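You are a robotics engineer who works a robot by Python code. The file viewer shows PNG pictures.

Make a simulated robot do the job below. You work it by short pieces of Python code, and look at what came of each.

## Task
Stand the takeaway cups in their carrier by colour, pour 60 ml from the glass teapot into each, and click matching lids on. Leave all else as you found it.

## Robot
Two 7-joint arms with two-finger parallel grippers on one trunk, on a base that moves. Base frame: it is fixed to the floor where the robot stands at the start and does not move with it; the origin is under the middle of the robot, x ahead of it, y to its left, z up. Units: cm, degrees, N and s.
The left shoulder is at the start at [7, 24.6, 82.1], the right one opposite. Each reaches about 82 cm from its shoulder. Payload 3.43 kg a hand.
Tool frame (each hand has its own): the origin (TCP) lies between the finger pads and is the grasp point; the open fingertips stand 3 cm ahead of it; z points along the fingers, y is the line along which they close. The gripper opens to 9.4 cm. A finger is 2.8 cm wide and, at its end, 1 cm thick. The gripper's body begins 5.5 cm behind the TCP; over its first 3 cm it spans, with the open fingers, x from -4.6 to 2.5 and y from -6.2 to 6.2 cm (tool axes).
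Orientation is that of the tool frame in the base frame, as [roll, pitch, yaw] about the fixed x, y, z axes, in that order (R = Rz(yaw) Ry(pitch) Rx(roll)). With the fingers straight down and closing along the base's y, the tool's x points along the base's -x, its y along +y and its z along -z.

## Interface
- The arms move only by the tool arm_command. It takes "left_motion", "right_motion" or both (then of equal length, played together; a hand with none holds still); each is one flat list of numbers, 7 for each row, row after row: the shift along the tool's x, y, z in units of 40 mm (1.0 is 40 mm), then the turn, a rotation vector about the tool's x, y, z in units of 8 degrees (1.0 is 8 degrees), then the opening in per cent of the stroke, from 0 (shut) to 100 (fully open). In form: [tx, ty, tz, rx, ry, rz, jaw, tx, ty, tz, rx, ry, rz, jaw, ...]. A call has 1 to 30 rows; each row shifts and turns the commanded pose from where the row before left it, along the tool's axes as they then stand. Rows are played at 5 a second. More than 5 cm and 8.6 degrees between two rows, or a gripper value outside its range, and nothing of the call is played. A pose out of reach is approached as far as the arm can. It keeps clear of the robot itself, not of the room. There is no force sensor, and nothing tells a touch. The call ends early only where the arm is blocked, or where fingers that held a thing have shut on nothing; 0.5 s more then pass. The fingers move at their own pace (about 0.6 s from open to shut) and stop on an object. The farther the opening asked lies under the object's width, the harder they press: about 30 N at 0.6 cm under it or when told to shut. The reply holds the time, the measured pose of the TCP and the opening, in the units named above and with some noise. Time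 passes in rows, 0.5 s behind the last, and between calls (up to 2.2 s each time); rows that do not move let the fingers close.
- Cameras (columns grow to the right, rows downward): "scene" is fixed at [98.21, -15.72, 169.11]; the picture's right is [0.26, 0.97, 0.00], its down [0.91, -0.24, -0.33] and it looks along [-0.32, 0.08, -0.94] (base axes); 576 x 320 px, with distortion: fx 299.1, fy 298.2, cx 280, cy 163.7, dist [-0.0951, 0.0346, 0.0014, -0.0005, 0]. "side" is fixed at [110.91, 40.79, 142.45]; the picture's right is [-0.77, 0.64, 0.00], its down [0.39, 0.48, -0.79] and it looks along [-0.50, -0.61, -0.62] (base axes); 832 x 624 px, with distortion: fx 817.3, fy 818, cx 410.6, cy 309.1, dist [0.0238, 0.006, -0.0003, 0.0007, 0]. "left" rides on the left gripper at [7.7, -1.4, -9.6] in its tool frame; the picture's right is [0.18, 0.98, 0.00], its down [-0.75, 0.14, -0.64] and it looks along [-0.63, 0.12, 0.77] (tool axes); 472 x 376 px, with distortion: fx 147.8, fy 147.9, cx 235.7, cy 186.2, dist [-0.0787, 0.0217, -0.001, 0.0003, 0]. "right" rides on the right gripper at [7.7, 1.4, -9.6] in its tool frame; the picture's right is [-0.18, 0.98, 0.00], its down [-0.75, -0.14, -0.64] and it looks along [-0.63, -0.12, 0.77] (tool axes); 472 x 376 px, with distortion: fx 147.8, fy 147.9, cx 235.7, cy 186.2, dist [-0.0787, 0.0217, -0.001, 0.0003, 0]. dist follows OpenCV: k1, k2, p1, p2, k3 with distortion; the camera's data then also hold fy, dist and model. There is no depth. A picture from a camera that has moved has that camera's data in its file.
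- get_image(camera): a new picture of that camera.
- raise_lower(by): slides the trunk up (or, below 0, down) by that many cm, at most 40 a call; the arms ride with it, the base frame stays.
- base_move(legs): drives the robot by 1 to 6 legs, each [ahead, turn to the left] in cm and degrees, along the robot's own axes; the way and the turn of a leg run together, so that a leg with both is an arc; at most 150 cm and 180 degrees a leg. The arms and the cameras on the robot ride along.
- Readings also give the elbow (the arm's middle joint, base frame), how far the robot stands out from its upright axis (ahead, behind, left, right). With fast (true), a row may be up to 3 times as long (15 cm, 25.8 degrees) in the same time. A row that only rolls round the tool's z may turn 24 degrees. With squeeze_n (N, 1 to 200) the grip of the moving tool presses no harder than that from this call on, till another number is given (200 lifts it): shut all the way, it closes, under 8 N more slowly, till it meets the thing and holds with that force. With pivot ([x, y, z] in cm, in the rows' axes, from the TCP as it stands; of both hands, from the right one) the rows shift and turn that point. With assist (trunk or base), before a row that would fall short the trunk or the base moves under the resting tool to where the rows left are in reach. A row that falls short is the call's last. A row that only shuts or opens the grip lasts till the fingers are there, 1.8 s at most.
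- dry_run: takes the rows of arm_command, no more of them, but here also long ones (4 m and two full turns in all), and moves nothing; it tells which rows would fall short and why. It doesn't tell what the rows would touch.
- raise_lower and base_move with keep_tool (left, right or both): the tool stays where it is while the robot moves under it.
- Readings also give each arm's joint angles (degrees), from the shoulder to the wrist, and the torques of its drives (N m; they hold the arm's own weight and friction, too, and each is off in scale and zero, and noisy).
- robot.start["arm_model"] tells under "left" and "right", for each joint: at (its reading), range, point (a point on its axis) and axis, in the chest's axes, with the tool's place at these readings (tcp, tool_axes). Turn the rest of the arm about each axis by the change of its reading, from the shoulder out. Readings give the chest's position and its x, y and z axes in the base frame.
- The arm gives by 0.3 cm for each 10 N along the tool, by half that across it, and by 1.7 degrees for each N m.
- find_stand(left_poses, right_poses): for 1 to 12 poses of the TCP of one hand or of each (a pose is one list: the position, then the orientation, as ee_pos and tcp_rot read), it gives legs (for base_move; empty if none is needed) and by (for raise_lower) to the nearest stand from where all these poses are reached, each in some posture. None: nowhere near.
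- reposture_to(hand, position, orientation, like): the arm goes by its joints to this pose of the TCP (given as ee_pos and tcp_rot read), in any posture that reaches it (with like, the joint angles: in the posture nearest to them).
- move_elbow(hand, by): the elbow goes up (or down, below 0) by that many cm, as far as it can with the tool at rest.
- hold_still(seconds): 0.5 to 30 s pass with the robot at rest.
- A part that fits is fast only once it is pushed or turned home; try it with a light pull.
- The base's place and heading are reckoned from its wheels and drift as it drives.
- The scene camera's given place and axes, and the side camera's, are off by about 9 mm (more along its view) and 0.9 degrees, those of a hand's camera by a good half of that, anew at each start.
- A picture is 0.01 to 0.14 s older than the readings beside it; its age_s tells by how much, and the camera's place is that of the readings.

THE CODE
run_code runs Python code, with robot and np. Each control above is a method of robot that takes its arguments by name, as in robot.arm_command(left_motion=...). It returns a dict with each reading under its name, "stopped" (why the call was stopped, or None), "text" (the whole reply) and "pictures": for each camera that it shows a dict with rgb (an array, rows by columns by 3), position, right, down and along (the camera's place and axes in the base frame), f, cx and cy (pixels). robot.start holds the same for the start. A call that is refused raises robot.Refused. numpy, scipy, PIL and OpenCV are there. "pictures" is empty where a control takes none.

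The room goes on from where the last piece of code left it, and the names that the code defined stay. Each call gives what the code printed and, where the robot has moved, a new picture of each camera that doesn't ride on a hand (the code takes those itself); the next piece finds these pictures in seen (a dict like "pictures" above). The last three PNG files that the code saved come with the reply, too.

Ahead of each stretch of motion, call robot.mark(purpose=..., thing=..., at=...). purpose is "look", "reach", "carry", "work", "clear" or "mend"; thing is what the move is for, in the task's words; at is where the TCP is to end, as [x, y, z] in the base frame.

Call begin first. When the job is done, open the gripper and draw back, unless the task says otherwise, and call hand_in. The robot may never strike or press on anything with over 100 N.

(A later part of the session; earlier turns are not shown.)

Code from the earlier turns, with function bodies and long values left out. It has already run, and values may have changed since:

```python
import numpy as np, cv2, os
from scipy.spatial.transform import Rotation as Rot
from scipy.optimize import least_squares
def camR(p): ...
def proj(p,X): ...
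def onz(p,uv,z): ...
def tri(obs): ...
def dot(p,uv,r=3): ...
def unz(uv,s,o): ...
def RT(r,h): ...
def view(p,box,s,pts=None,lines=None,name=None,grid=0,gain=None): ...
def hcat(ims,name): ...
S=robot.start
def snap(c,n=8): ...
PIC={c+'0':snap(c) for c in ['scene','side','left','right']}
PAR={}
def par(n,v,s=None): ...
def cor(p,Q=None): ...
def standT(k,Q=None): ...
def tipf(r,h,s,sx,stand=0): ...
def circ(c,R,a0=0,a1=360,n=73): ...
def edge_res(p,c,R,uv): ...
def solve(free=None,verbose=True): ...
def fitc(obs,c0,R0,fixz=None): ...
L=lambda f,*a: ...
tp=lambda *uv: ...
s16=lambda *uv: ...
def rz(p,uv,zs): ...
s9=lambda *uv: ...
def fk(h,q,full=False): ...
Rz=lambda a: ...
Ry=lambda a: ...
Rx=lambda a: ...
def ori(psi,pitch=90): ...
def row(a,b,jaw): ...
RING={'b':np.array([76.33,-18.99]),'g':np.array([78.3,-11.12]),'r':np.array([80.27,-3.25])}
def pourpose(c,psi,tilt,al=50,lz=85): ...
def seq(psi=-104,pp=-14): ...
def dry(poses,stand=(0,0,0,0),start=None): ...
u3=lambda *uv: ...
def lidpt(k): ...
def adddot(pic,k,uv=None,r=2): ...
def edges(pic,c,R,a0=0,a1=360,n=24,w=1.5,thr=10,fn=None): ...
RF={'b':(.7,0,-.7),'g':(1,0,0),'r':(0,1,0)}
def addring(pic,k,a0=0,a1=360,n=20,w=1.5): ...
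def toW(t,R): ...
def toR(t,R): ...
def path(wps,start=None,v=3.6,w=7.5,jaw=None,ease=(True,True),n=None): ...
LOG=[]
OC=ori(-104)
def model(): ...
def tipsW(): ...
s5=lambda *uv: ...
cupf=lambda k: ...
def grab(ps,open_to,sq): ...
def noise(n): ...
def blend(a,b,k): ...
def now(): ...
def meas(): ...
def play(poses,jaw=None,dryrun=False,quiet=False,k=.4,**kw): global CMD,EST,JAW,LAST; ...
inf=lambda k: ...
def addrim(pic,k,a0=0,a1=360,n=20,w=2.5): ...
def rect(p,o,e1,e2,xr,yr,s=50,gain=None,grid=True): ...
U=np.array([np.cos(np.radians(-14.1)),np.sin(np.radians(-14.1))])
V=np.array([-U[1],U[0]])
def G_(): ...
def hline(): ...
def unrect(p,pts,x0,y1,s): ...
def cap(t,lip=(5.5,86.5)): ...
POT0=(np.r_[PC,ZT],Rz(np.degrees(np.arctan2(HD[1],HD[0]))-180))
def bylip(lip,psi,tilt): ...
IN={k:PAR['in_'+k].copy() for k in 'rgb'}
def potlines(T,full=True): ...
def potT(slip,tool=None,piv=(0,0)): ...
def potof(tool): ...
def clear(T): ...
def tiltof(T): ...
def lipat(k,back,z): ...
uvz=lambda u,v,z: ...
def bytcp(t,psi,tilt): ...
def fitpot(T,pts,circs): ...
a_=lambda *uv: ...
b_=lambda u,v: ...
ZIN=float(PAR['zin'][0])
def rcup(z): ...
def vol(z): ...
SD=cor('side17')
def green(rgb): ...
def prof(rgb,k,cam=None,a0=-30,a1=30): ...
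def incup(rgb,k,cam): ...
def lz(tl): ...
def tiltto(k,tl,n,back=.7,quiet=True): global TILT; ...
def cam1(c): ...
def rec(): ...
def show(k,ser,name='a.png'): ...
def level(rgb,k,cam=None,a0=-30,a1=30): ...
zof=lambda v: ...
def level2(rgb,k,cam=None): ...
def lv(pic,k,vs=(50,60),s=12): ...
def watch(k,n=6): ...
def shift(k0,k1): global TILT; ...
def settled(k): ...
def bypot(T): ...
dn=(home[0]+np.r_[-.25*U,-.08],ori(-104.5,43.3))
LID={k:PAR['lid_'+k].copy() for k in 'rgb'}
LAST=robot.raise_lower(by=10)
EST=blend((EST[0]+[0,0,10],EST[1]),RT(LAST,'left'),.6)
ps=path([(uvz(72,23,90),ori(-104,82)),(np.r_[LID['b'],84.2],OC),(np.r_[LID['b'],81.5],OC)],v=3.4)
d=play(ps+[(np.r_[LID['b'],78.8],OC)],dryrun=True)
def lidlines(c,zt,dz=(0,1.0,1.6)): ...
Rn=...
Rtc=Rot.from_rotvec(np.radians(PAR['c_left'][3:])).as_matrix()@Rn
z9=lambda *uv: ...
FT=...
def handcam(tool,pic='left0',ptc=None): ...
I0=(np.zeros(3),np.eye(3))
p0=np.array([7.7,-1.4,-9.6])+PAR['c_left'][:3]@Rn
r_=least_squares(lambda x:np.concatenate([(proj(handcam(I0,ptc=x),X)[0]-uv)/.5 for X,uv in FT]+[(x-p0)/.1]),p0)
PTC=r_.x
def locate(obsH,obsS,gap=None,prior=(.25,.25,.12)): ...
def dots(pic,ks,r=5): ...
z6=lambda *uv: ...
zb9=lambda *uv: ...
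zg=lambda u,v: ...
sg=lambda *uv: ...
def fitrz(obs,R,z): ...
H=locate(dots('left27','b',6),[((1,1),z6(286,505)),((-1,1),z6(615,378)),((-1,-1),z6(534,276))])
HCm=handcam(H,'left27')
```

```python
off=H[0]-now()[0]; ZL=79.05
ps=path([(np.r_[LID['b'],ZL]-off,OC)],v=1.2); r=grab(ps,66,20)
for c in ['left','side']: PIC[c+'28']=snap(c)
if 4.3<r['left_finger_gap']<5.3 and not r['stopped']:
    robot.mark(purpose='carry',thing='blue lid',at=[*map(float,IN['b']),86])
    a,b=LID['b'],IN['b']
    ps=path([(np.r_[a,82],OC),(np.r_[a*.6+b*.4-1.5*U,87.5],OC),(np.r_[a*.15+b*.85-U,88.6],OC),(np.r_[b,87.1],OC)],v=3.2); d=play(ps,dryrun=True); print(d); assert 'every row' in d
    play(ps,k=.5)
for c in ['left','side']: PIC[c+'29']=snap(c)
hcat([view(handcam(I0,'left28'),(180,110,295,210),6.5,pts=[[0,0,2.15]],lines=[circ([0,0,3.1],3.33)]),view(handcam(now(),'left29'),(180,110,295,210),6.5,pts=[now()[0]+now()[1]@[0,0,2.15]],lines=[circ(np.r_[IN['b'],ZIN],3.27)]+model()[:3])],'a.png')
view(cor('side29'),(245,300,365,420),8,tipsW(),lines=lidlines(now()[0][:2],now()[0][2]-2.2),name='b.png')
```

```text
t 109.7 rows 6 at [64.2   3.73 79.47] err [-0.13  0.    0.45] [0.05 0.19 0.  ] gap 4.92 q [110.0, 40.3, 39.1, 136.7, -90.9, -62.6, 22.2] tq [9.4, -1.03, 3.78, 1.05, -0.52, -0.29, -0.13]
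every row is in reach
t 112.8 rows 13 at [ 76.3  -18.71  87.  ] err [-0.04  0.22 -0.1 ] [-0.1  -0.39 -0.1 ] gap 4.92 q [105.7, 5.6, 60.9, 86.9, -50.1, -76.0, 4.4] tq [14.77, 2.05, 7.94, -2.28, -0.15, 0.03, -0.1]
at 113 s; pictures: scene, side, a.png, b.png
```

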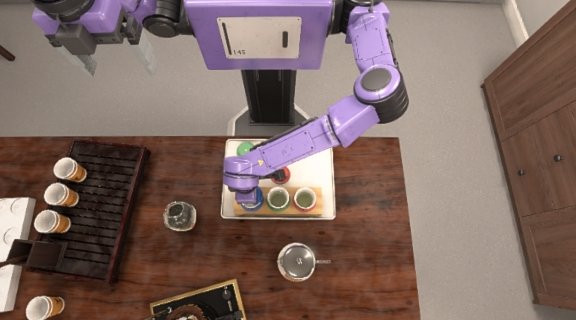

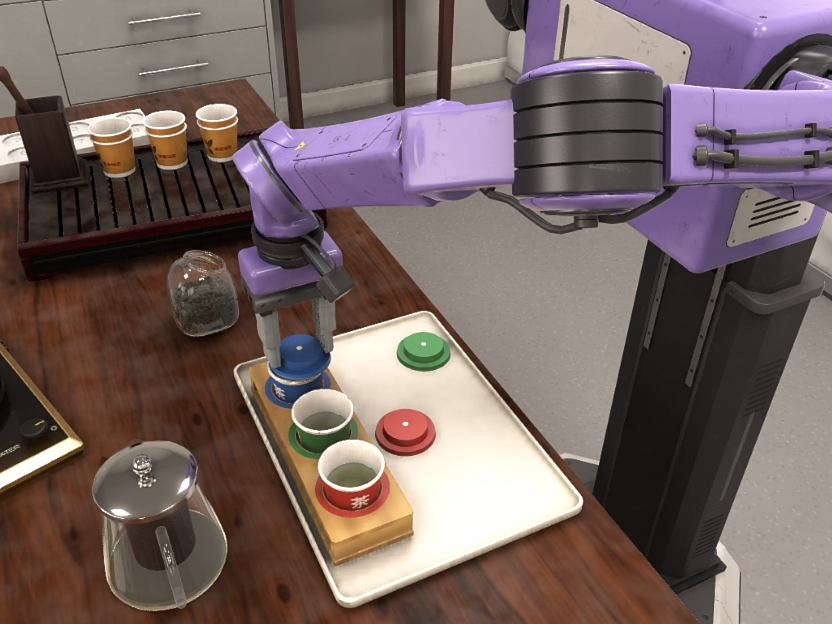

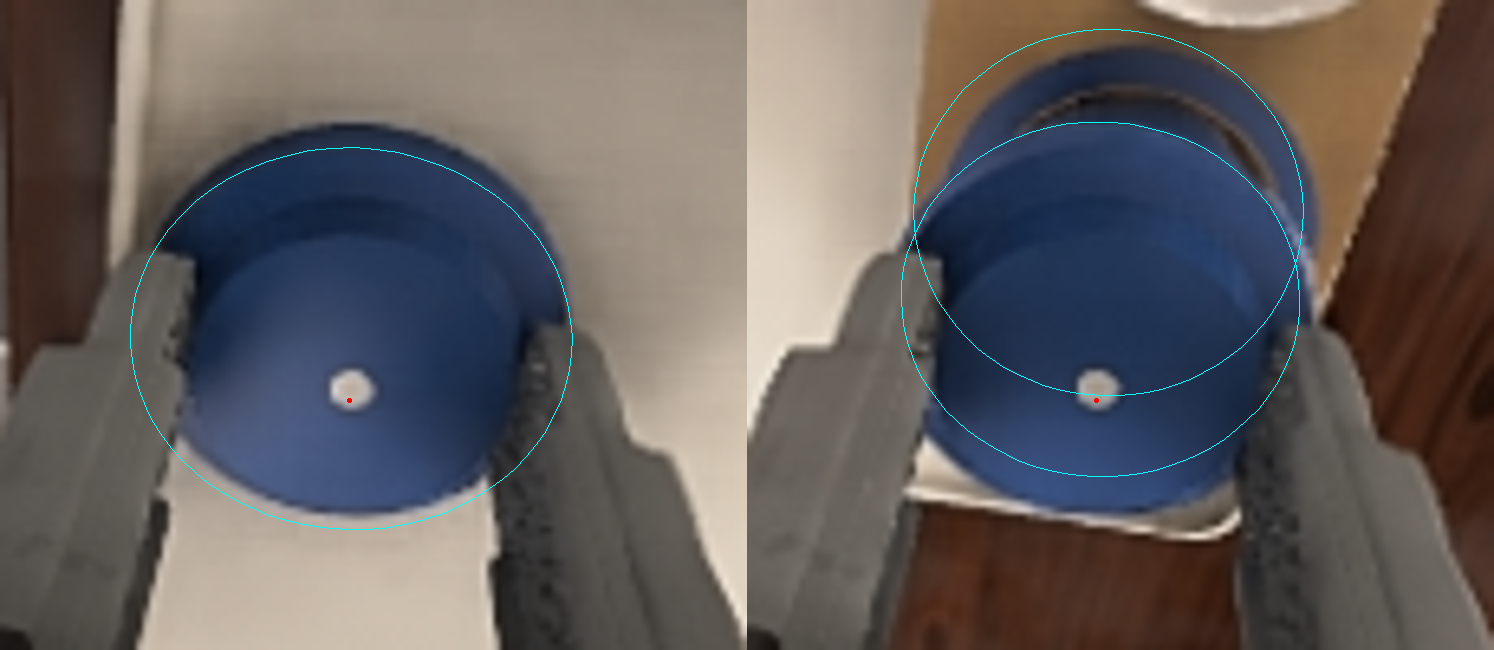

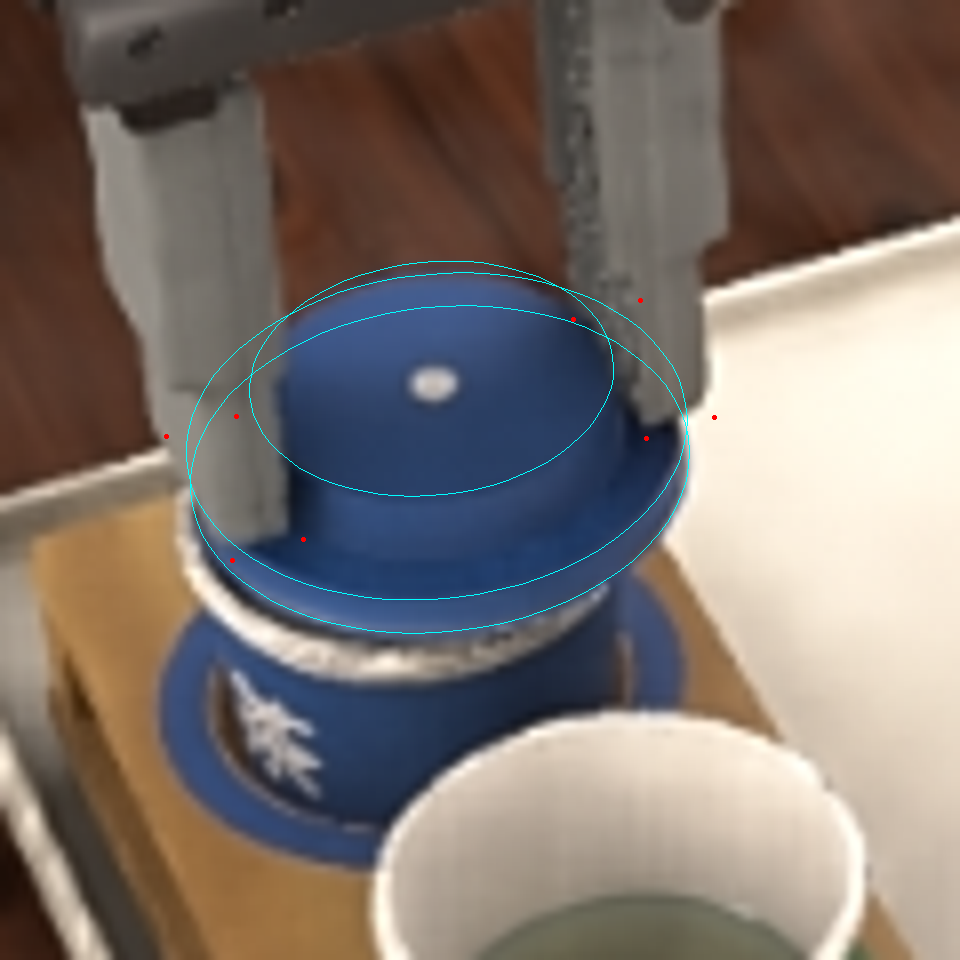

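```python
PIC['scene29']=snap('scene')
for k in 'rg':
    uv=proj(SD,np.r_[LID[k],PAR['zl']])[0]; o=[]
    for pic in ['side27','side28','side29']: o.append(onz(SD,dot(PIC[pic],dot(PIC[pic],uv,7),4),PAR['zl'][0])[:2])
    print(k,LID[k],o); LID[k]=LID[k]+o[2]-o[0]
def track(obs,c,z,R,fn,ws=(5,3,2),thr=12):
    c=np.array(c,float)
    for w in ws:
        E=[(p,edges(p,np.r_[c,z],R,a0,a1,max(4,int((a1-a0)/10)),w*(.45 if 'scene' in p else 1),thr=thr,fn=fn)) for p,a0,a1 in obs]; E=[(cor(p),e) for p,e in E if len(e)]
        r=least_squares(lambda x:np.concatenate([edge_res(p,np.r_[x,z],R,e) for p,e in E]),c,loss='cauchy',f_scale=.6); c=r.x
    return c,round(float(np.std(r.fun)),2),len(r.fun)
FR=(-.3,-.3,-1)
for n in ('27','29'):
    sh=0 if n=='27' else .4*U
    for k in 'rg': print(n,'rim',k,track([('side'+n,0,360),('scene'+n,0,360)],IN[k]+sh,ZIN,3.27,FR),IN[k])
    print(n,'ring r',track([('side'+n,-40,160),('scene'+n,-70,50)],RING['r']+sh,79.18,3.7,RF['r']),PAR['ring_r'])
    print(n,'ring b',track([('side'+n,-50,45),('side'+n,140,185)],RING['b']+sh,79.18,3.7,RF['b']),PAR['ring_b'])
    print(n,'rim b',track([('side'+n,-35,105)],IN['b']+sh,ZIN,3.27,(-.7,-.6,-.3)),IN['b'])
hcat([view(PIC['side27'],(480,400,600,520),6),view(PIC['side28'],(480,400,600,520),6)],'a.png')
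view(PIC['left29'],(0,0,472,260),3,name='b.png')
```

```text
r [69.446 -8.254] [array([69.436, -8.254]), array([69.819, -8.405]), array([69.811, -8.414])]
g [ 58.864 -17.408] [array([ 58.882, -17.413]), array([ 59.246, -17.554]), array([ 59.241, -17.568])]
27 rim r (array([80.42 , -3.276]), 0.34, 72) [80.395 -3.284]
27 rim g (array([ 78.306, -11.041]), 0.29, 71) [ 78.309 -11.033]
27 ring r (array([80.409, -3.181]), 0.15, 32) [80.414 -3.166]
27 ring b (array([ 76.463, -18.92 ]), 0.07, 13) [ 76.461 -18.885]
27 rim b (array([ 76.369, -18.766]), 0.51, 14) [ 76.347 -18.936]
29 rim r (array([80.793, -3.473]), 0.3, 71) [80.395 -3.284]
29 rim g (array([ 78.705, -11.275]), 0.32, 72) [ 78.309 -11.033]
29 ring r (array([80.808, -3.402]), 0.19, 32) [80.414 -3.166]
29 ring b (array([ 76.812, -19.122]), 0.05, 13) [ 76.461 -18.885]
29 rim b (array([ 76.704, -18.948]), 0.32, 14) [ 76.347 -18.936]
at 113 s; pictures: a.png, b.png
```

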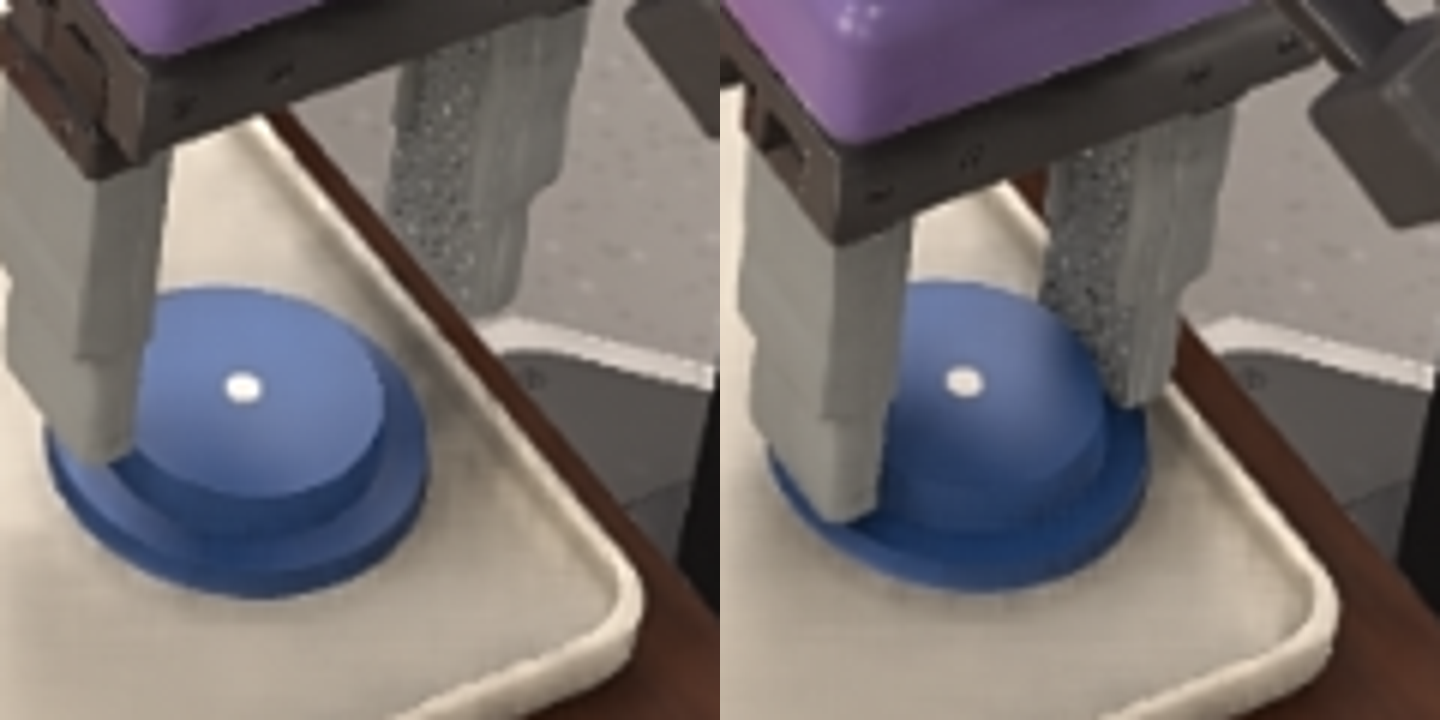

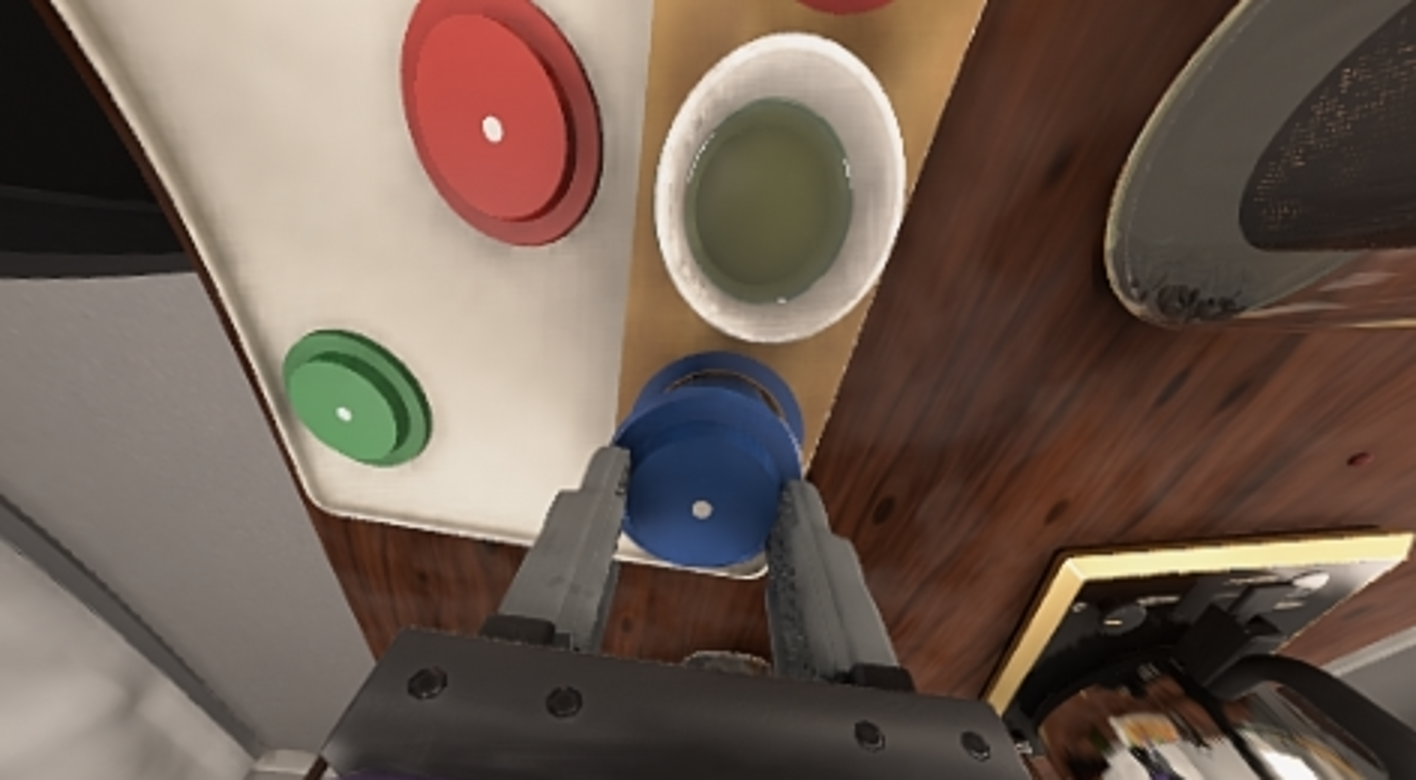

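```python
for k,sh in [('r',(.385,-.205)),('g',(.39,-.22)),('b',(.36,-.2))]: IN[k]=IN[k]+sh; RING[k]=PAR['ring_'+k]+sh
def hedges(pic,H,c,R,a0,a1,fn,w=3,n=16,thr=10):
    global cor
    old=cor; cor=lambda p:handcam(H,pic)
    try: e=edges(pic,c,R,a0,a1,n,w,thr,fn)
    finally: cor=old
    return [(c,R,e)] if len(e) else []
z8=lambda *uv:unz(uv,8,(245,300))
sf=[((1,1),z8(287,535)),((-1,1),z8(642,425))]
ob=dots('left29','r',6)+dots('left29','g',4)
H=locate(ob,sf)
ob+=hedges('left29',H,np.r_[IN['g'],ZIN],3.27,0,360,FR)+hedges('left29',H,np.r_[RING['b'],79.18],3.7,10,130,RF['b'],n=8)
H=locate(ob,sf); HCm=handcam(H,'left29')
dh=dot(PIC['left29'],u3(702,509),6); ds=dot(PIC['side29'],z8(433,384),4)
X,e=tri([(HCm,dh),(SD,ds)]); print('dot',X,e,'in tool',H[1].T@(X-H[0]),'to cup u,v',(IN['b']-X[:2])@U,(IN['b']-X[:2])@V)
print('rim b check',[np.round(edge_res(SD,np.r_[IN['b'],ZIN-.1],3.27,np.array(L(z8,(175,520),(215,620),(380,683),(520,660),(608,600)))),1)])
tg=np.array(L(u3,(686,205),(780,97),(852,195),(770,303)))
for v in (50,55,60,65,70): print(v,np.round(edge_res(HCm,np.r_[IN['g'],zof(v)],rcup(zof(v)),tg),2))
print(Rot.from_matrix(H[1]).as_euler('xyz',degrees=True),[np.round(np.degrees(Rot.from_matrix(toW(*RT(r,'left'))[1]@OC.T).as_rotvec()),2) for p,r in LOG[-3:]])
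```

```text
hand offset u,v,z [-0.02  0.16  0.15] rot [0.05 0.14 0.09] rms 0.77
hand offset u,v,z [-0.07  0.11  0.28] rot [ 0.15 -0.2   0.06] rms 1.06
dot [ 76.296 -18.836  84.688] [array([0.1, 0.2]), array([0.1, 0.1])] in tool [-0.135  0.03   2.644] to cup u,v 0.4719134857323386 -0.190936891343251
rim b check [array([ 0.2,  0.2, -0.8, -1.1, -0.7])]
50 [ 1.08 -1.98 -1.29  0.17]
55 [ 1.45 -1.03 -0.41  0.84]
60 [ 1.83 -0.06  0.48  1.52]
65 [2.22 0.91 1.38 2.19]
70 [2.6  1.89 2.28 2.86]
[179.643  -0.196  76.012] [array([0.02, 0.1 , 0.  ]), array([0.05, 0.19, 0.  ]), array([-0.1 , -0.39, -0.1 ])]
at 113 s; pictures: none, as the robot has not moved
```

```python
robot.mark(purpose='work',thing='click the blue lid on the blue cup',at=[*map(float,IN['b']),86])
t0=now()[0]; tx=t0[:2]+(IN['b']-X[:2]); Z0=t0[2]; TQ0=np.array(LAST['left_joint torques'])
def force():
    q=LAST['left_joint angles']; X_,R_,pts,ax=fk('left',q,True); J=np.cross(ax,(X_-pts)/100); d=np.array(LAST['left_joint torques'])-TQ0
    return -np.round(J[:,2]@d/(J[:,2]@J[:,2]),1)
play([(np.r_[(t0[:2]+tx)/2,Z0-.03],OC),(np.r_[tx,Z0-.15],OC),(np.r_[tx,Z0-.35],OC),(np.r_[tx,Z0-.55],OC),(np.r_[tx,Z0-.75],OC),(np.r_[tx,Z0-.9],OC)],k=0); print('F',force())
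def lidnow(n,k,ds0,dh0):
    for c in ['left','side']: PIC[c+n]=snap(c,6)
    ds=dot(PIC['side'+n],dot(PIC['side'+n],ds0,6),4); dh=dot(PIC['left'+n],dot(PIC['left'+n],dh0,7),6)
    Z=np.arange(82,86,.01); e=np.linalg.norm(proj(SD,np.c_[np.tile(IN[k],(len(Z),1)),Z])-ds,axis=1); print('dot z',round(Z[e.argmin()],2),'off px',round(e.min(),2),'hand dot moved',np.round(dh-dh0,2))
    c=proj(SD,np.r_[IN[k],ZIN])[0].round().astype(int)
    hcat([view(cor('side'+n),(c[0]-50,c[1]-55,c[0]+50,c[1]+45),8,pts=circ(np.r_[IN[k],ZIN],3.27,-40,140,9)),view(PIC['left'+n],(180,105,295,205),7,gain=(0,200))],'a.png')
    return ds,dh
ds1,dh1=lidnow('30','b',ds+[0,5],dh)
```

```text
t 114.2 rows 6 at [ 76.69 -19.24  86.15] err [-0.04 -0.12  0.  ] [-0.1  -0.39 -0.1 ] gap 4.92 q [104.4, 4.5, 60.4, 85.0, -50.5, -75.5, 3.5] tq [15.34, 1.2, 8.11, -2.21, -0.17, 0.02, -0.08]
F -0.8
dot z 83.88 off px 0.29 hand dot moved [-0.   -0.01]
at 114 s; pictures: scene, side, a.png
```

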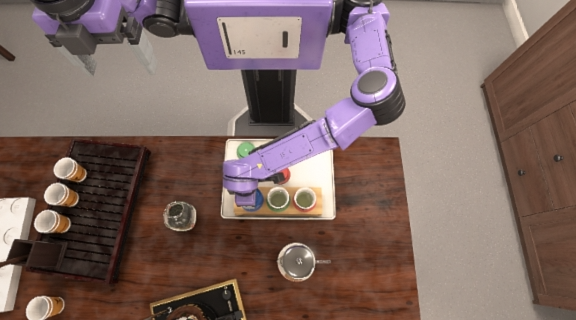

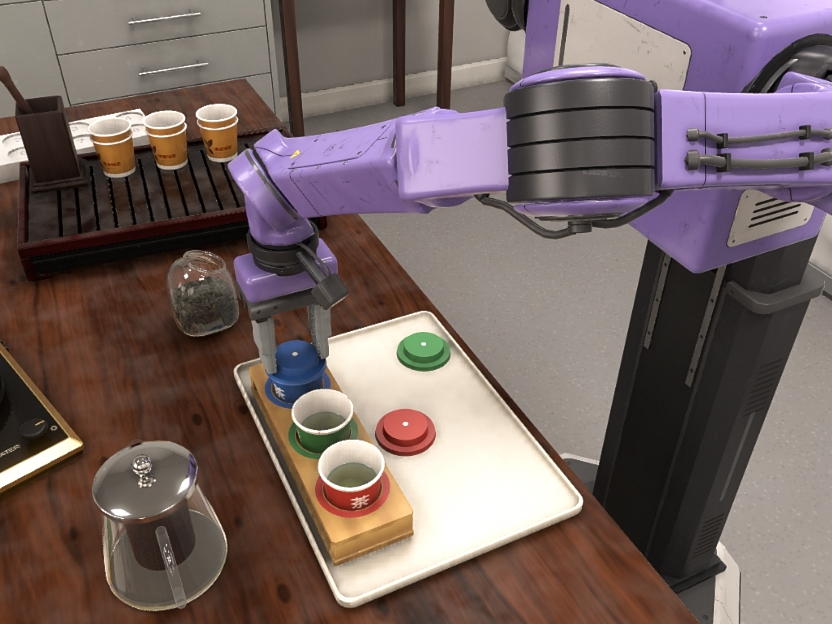

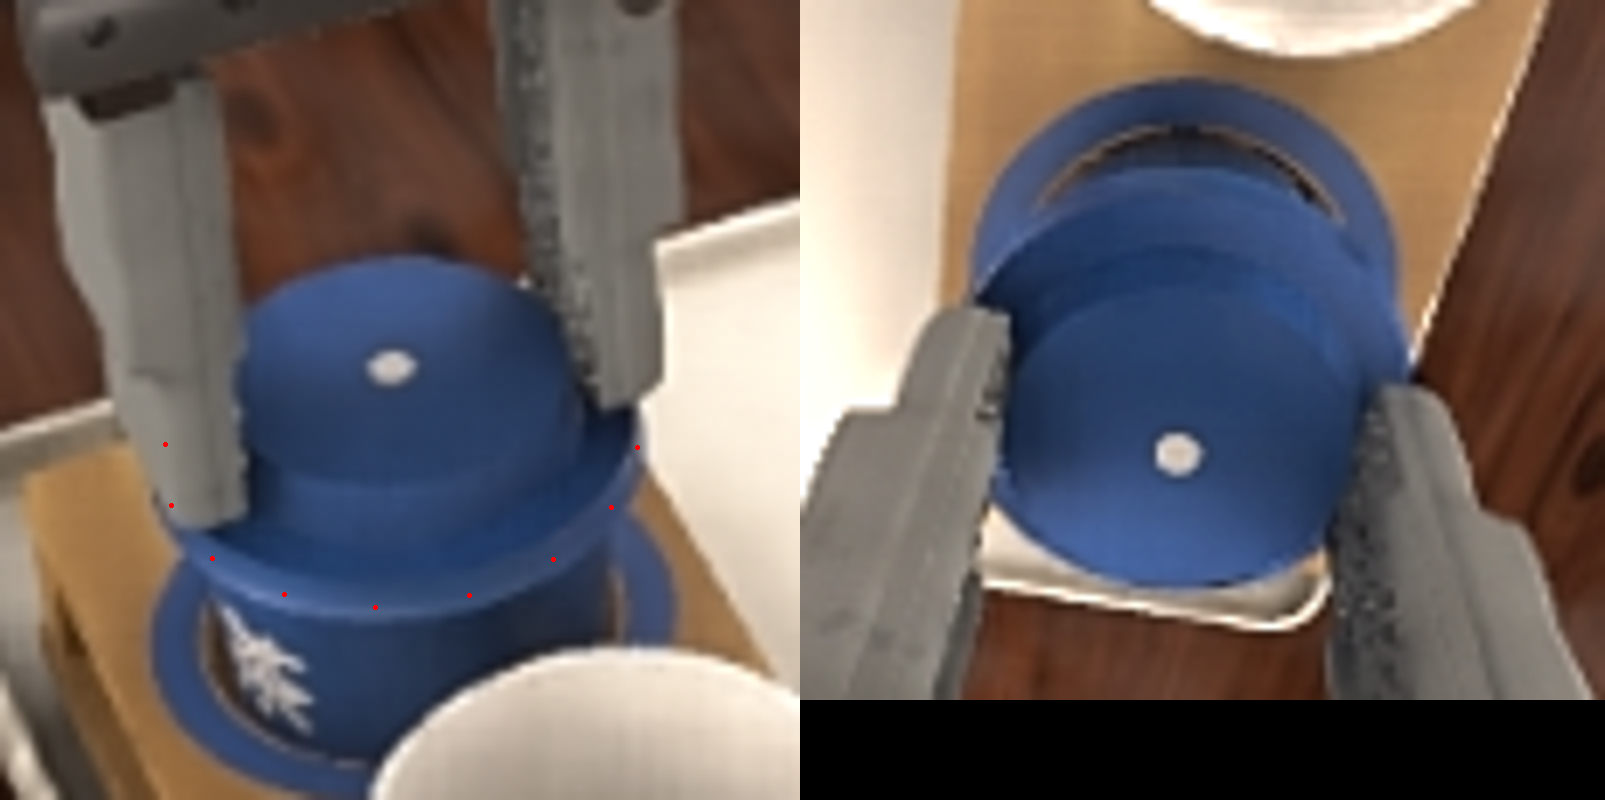

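```python
TQ0=np.array(LAST['left_joint torques'])
r=play([(np.r_[tx,Z0-.9-d],OC) for d in (.2,.4,.6,.8,1.0)],k=0); print('F',force()); print(r['text'][:300])
ds2,dh2=lidnow('31','b',ds1,dh1)
```

```text
t 115.7 rows 5 at [ 76.67 -19.12  86.03] err [-0.06  0.    0.88] [-0.17 -0.27 -0.1 ] gap 4.92 q [103.5, 4.7, 61.0, 84.5, -51.0, -76.1, 3.6] tq [8.75, 0.19, 3.25, -0.35, -0.27, 0.39, -0.08]
F 16.1
time: 115.7
left_ee_pos: [76.3, -19.33, 86.03]
left_tcp_rot: [179.7, 0.1, 75.6]
left_finger_gap: 4.92
left_joint angles: [103.5, 4.7, 61.0, 84.5, -51.0, -76.1, 3.6]
left_joint torques: [8.75, 0.19, 3.25, -0.35, -0.27, 0.39, -0.08]
left_elbow: [71.7, 10.92, 118.38]
right_ee_pos: [61.65, -33.13, 132.7
dot z 83.66 off px 0.03 hand dot moved [0.13 0.25]
at 116 s; pictures: scene, side, a.png
```

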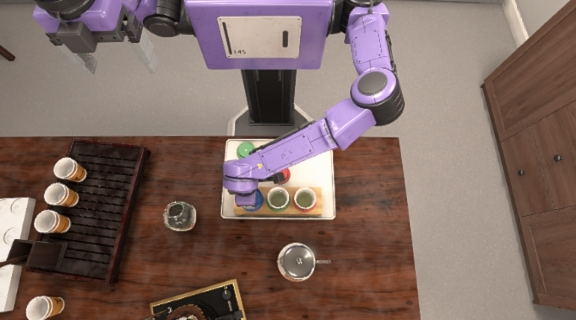

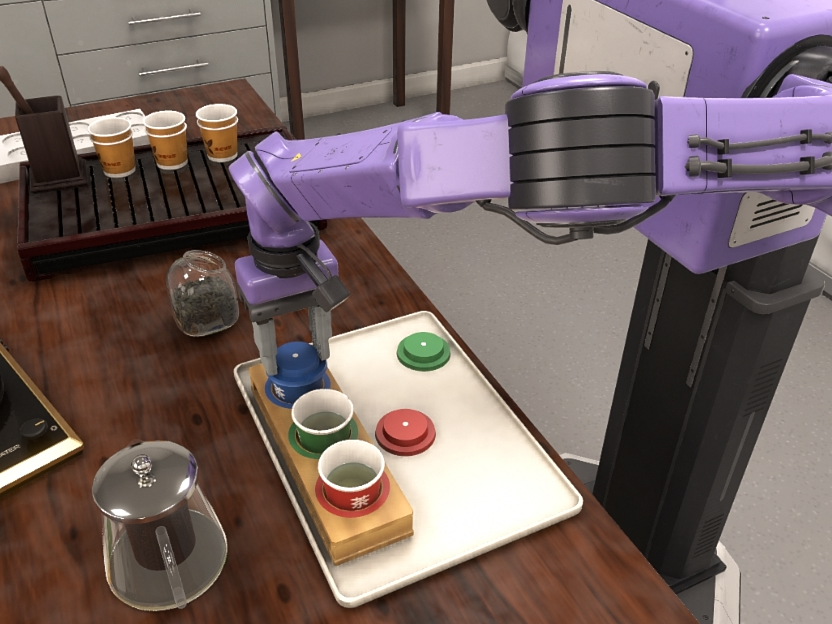

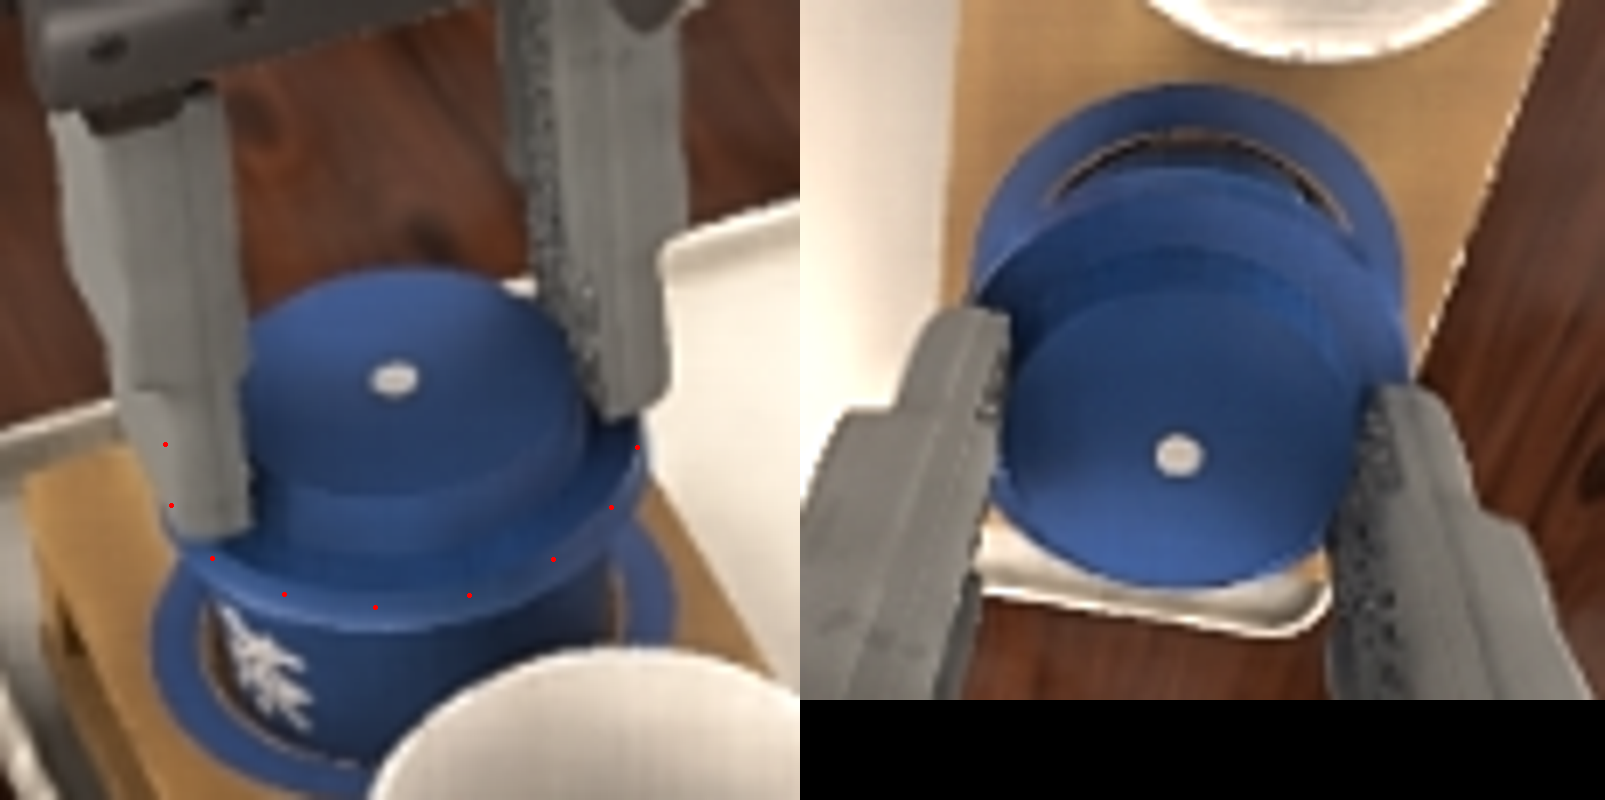

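```python
r=play([(np.r_[tx,Z0-1.9+d],OC) for d in (.5,.95,1.3,1.6)],k=0); print('F',force())
ds3,dh3=lidnow('32','b',ds2-[1,5],dh2)
c=proj(SD,np.r_[IN['b'],ZIN])[0].round().astype(int)
hcat([view(PIC[n],(c[0]-40,c[1]-35,c[0]+40,c[1]+45),8) for n in ('side31','side32')],'b.png')
```

```text
t 116.8 rows 4 at [ 76.81 -19.27  86.78] err [ 0.07 -0.15  0.03] [-0.1  -0.39 -0.1 ] gap 4.92 q [104.9, 5.0, 61.1, 85.4, -50.1, -76.3, 3.9] tq [16.04, 1.93, 8.66, -2.06, 0.0, -0.11, -0.12]
F -1.8
dot z 84.39 off px 0.16 hand dot moved [ 0.03 -0.01]
at 117 s; pictures: scene, side, a.png, b.png
```

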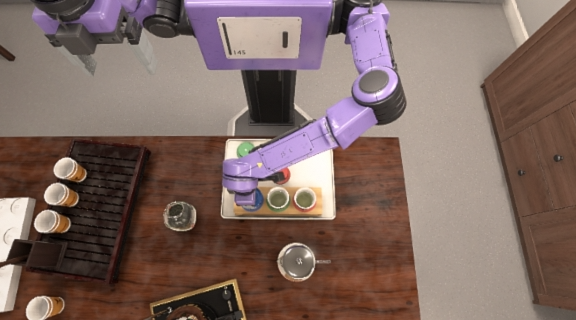

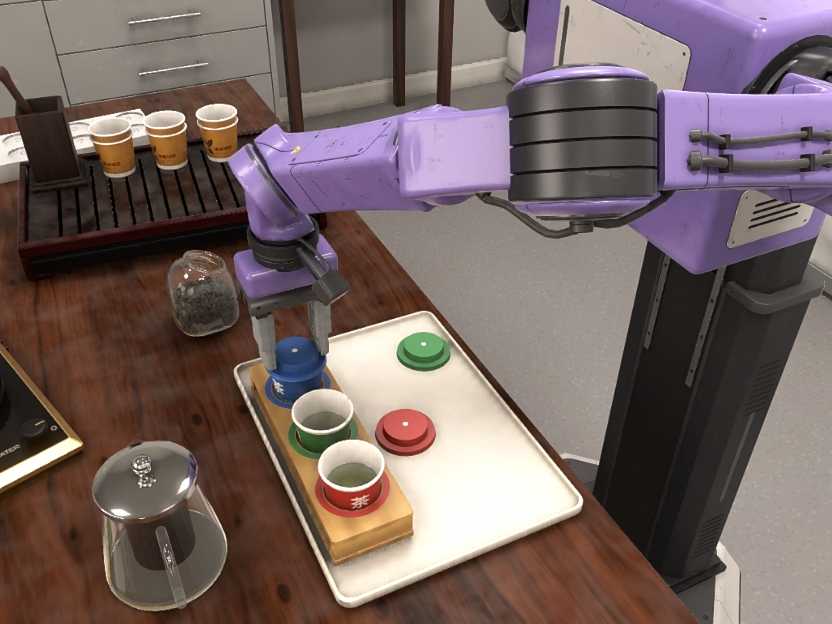

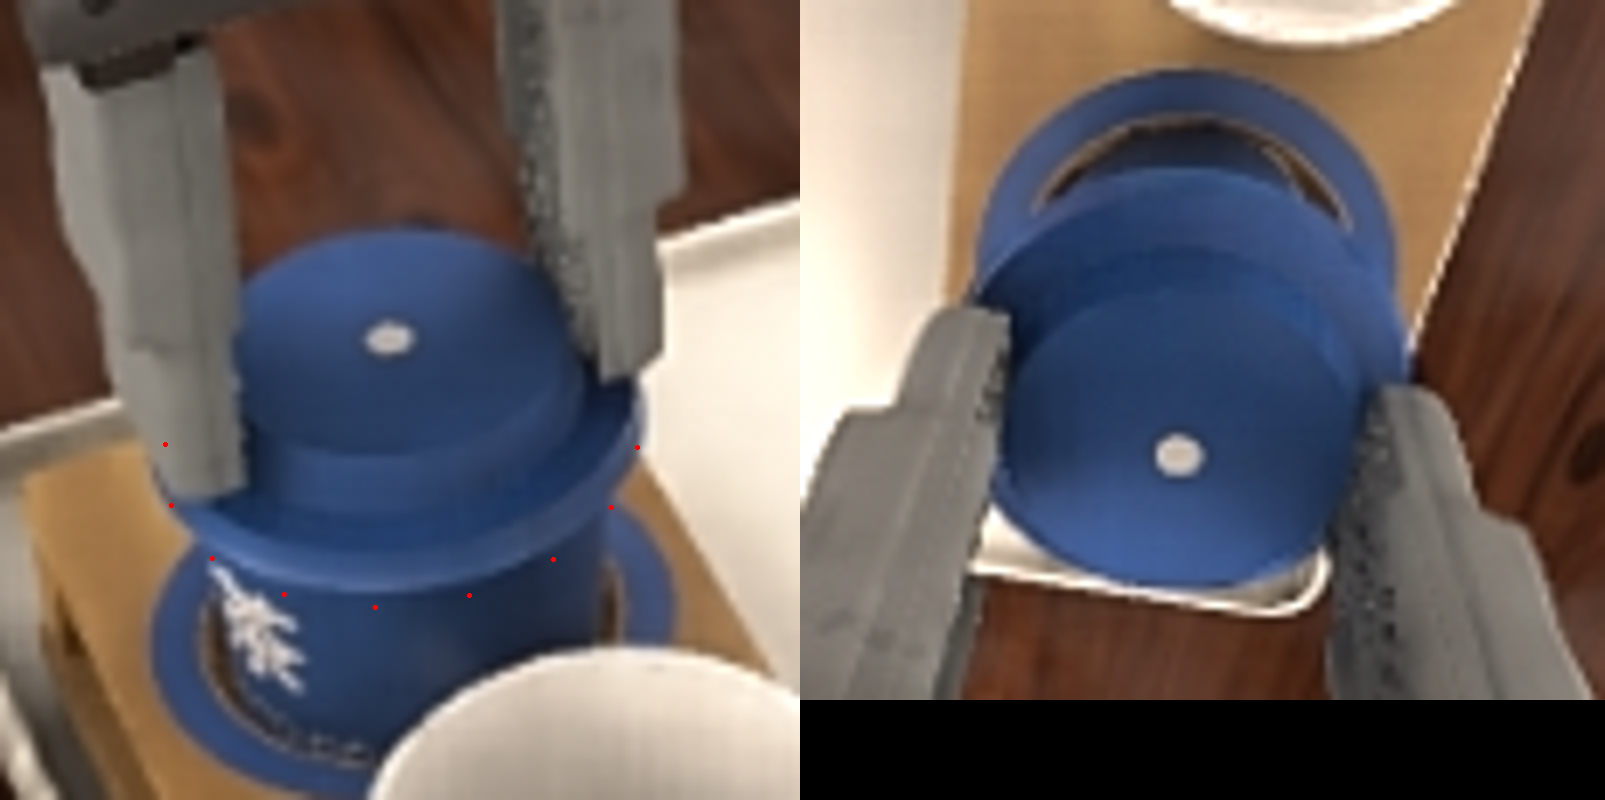

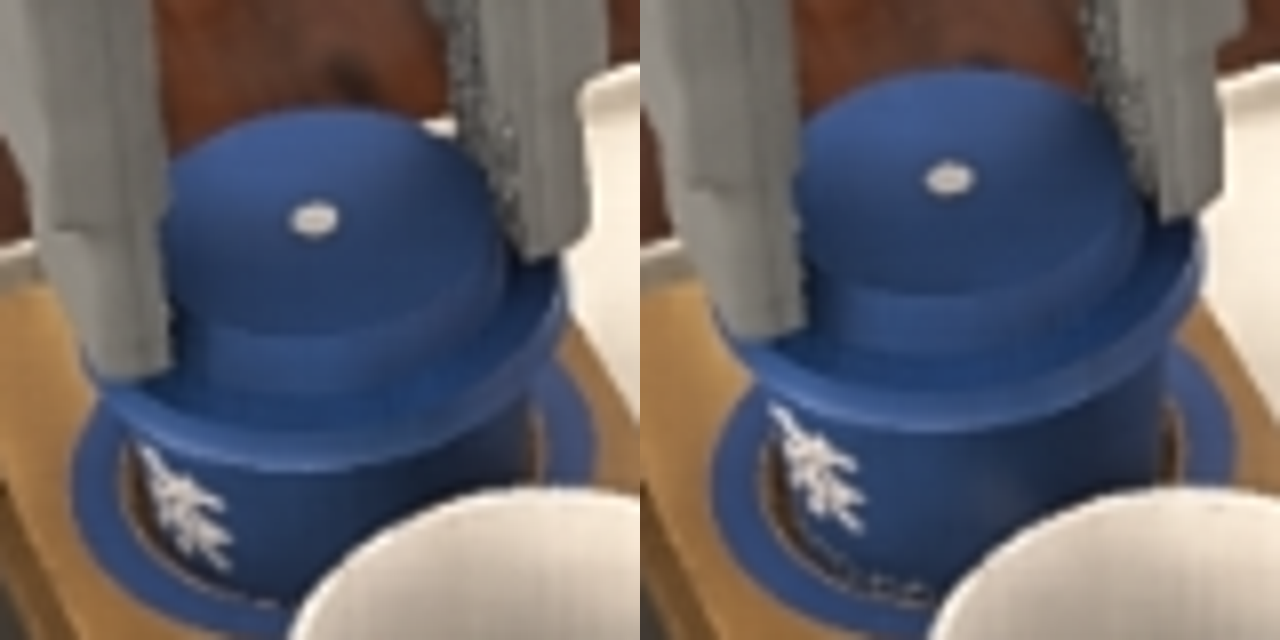

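```python
def setdown(tx,z,O):
    z0=now()[0][2]; ps=[(np.r_[tx,z0+(z-z0)*f],O) for f in (.4,.8,1,1,1)]
    r=play(ps,jaw=[0,0,0,0,66],k=.2); assert not r['stopped']
setdown(tx,Z0-1.05,OC)
OG=ori(-40)
robot.mark(purpose='reach',thing='green lid',at=[*map(float,LID['g']),79.1])
a,b=tx,LID['g']
ps=path([(np.r_[a,88.2],OC),(np.r_[a*.5+b*.5,88.5],ori(-72)),(np.r_[b,83.5],OG),(np.r_[b,81.3],OG)],v=3.2); d=play(ps+[(np.r_[b,78.8],OG)],dryrun=True); print(d); assert 'every row' in d
play(ps,jaw=64,k=.5)
for c in ['left','side','scene']: PIC[c+'33']=snap(c)
H=locate(dots('left33','g',6),[])
hcat([view(handcam(H,'left33'),(170,100,300,200),6,lines=lidlines(LID['g'],76.85)+[np.c_[(tipsW()+H[0]-meas()[0])[[i,i+1,i+3,i+2,i],:2],np.full(5,76.5)] for i in (0,4)]),view(cor('side33'),(370,280,490,390),6,tipsW()+H[0]-meas()[0],lines=lidlines(LID['g'],76.85))],'a.png')
```

```text
t 118.0 rows 5 at [ 76.79 -19.14  86.02] err [ 0.06 -0.02  0.02] [-0.1  -0.39 -0.1 ] gap 6.22 q [104.3, 4.7, 60.6, 85.2, -50.8, -75.6, 3.7] tq [16.05, 2.1, 7.76, -2.09, -0.13, 0.02, -0.06]
every row is in reach
t 121.0 rows 13 at [ 59.39 -17.68  81.28] err [ 0.16 -0.12 -0.02] [ 0.23 -0.19 -0.1 ] gap 6.22 q [120.6, -13.9, 50.1, 109.7, -55.2, -46.0, 87.3] tq [10.46, 4.32, 5.53, -2.46, -0.12, 0.04, -0.03]
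hand offset u,v,z [-0.16 -0.02 -0.02] rot [0. 0. 0.] rms 0.21
at 121 s; pictures: scene, side, a.png
```

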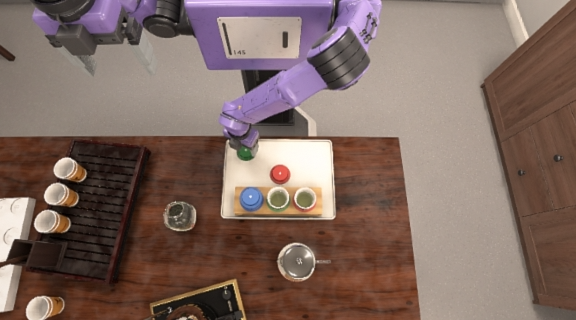

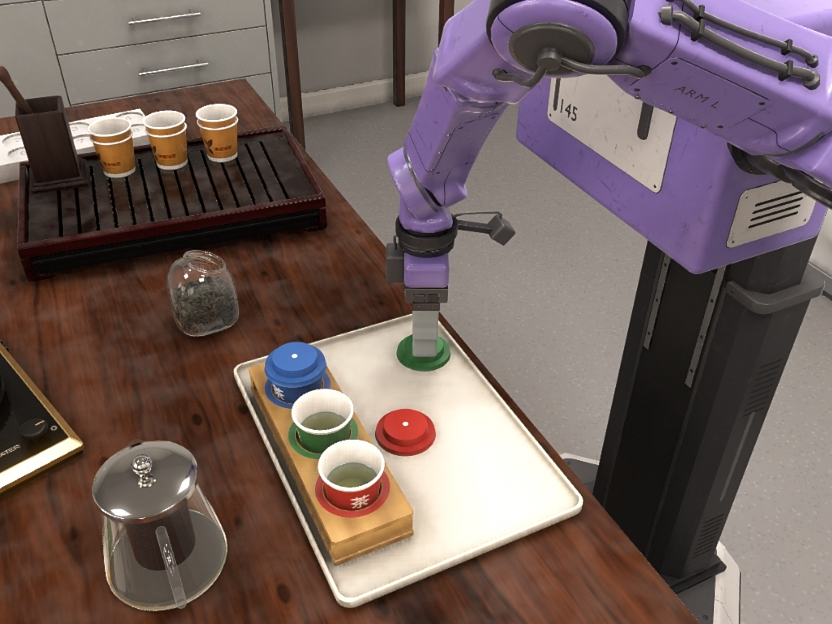

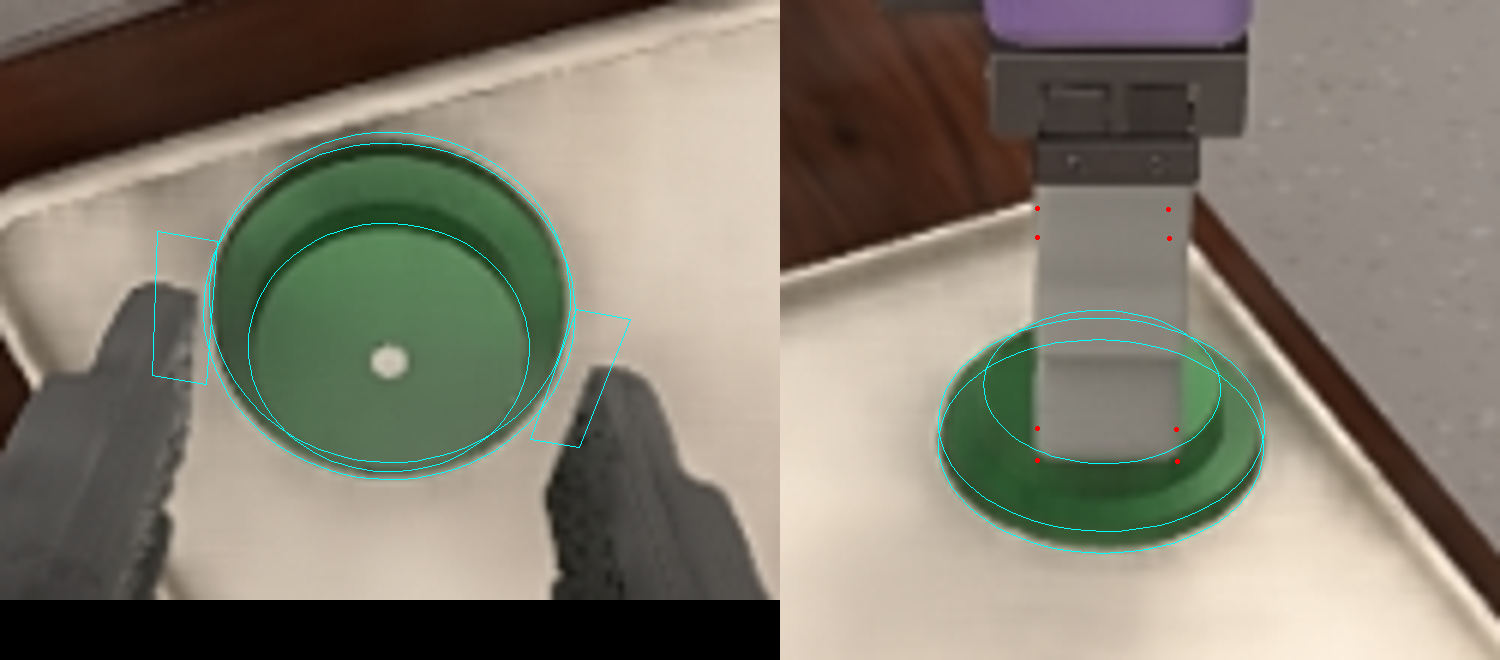

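```python
off=H[0]-now()[0]; ZL=79.2
ps=path([(np.r_[LID['g'],ZL]-off,OG)],v=1.2); r=grab(ps,64,20); assert 4.5<r['left_finger_gap']<5.2 and not r['stopped']
robot.mark(purpose='carry',thing='green lid',at=[*map(float,IN['g']),86])
a,b=LID['g'],IN['g']
ps=path([(np.r_[a,82],OG),(np.r_[a*.6+b*.4,87.8],ori(-70)),(np.r_[a*.12+b*.88,88.5],ori(-98)),(np.r_[b,87.1],OC)],v=3.2); d=play(ps,dryrun=True); print(d); assert 'every row' in d
play(ps,k=.5)
for c in ['left','side']: PIC[c+'34']=snap(c)
def align(n,k,obf):
    H=locate(obf(now()),[]); H=locate(obf(H),[]); HCm=handcam(H,'left'+n); X0=H[0]+H[1]@[0,0,2.35]
    dh=dot(PIC['left'+n],dot(PIC['left'+n],proj(HCm,X0)[0],8),6); ds=dot(PIC['side'+n],dot(PIC['side'+n],proj(SD,X0)[0],7),5)
    X,e=tri([(HCm,dh),(SD,ds)]); print('dot',X,e,'in tool',H[1].T@(X-H[0]),'to cup u,v',(IN[k]-X[:2])@U,(IN[k]-X[:2])@V)
    c=proj(SD,np.r_[IN[k],ZIN])[0].round().astype(int)
    hcat([view(cor('side'+n),(c[0]-50,c[1]-55,c[0]+50,c[1]+50),7,pts=np.r_[circ(np.r_[IN[k],ZIN],3.27,-40,140,9),circ(np.r_[RING[k],79.18],3.7,-40,140,9),[X]]),view(HCm,(100,0,330,205),3.6,pts=np.r_[circ(np.r_[RING[k],79.18],3.7,-10,150,9),[X]])],'a.png')
    return X,ds,dh
def obf(H): return dots('left34','r',5)+hedges('left34',H,np.r_[IN['r'],ZIN],3.27,0,360,FR,w=4)+hedges('left34',H,np.r_[RING['g'],79.18],3.7,10,130,RF['g'],n=10)
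X,ds,dh=align('34','g',obf)
```

```text
t 122.9 rows 5 at [ 59.34 -17.65  79.22] err [-0.04 -0.07  0.  ] [-0.33 -0.24  0.  ] gap 4.9 q [115.7, -13.6, 48.8, 108.3, -61.0, -46.0, 90.2] tq [10.88, 3.31, 5.76, -2.06, 0.05, -0.11, -0.14]
every row is in reach
t 126.0 rows 13 at [ 78.7  -11.08  86.97] err [ 0.    0.17 -0.13] [-0.05  0.22  0.1 ] gap 4.91 q [106.4, 20.1, 60.0, 97.2, -54.6, -76.5, 1.5] tq [15.12, 1.11, 8.72, -1.41, -0.17, -0.12, -0.06]
hand offset u,v,z [-0.18  0.06  0.24] rot [ 0.22 -0.17  0.08] rms 0.96
hand offset u,v,z [-0.19  0.07  0.24] rot [ 0.18 -0.2   0.13] rms 0.84
dot [ 78.509 -11.344  84.601] [array([0.1, 0.2]), array([0.1, 0.1])] in tool [-0.299  0.045  2.676] to cup u,v 0.16160383287576574 0.13426946780938462
at 126 s; pictures: scene, side, a.png
```

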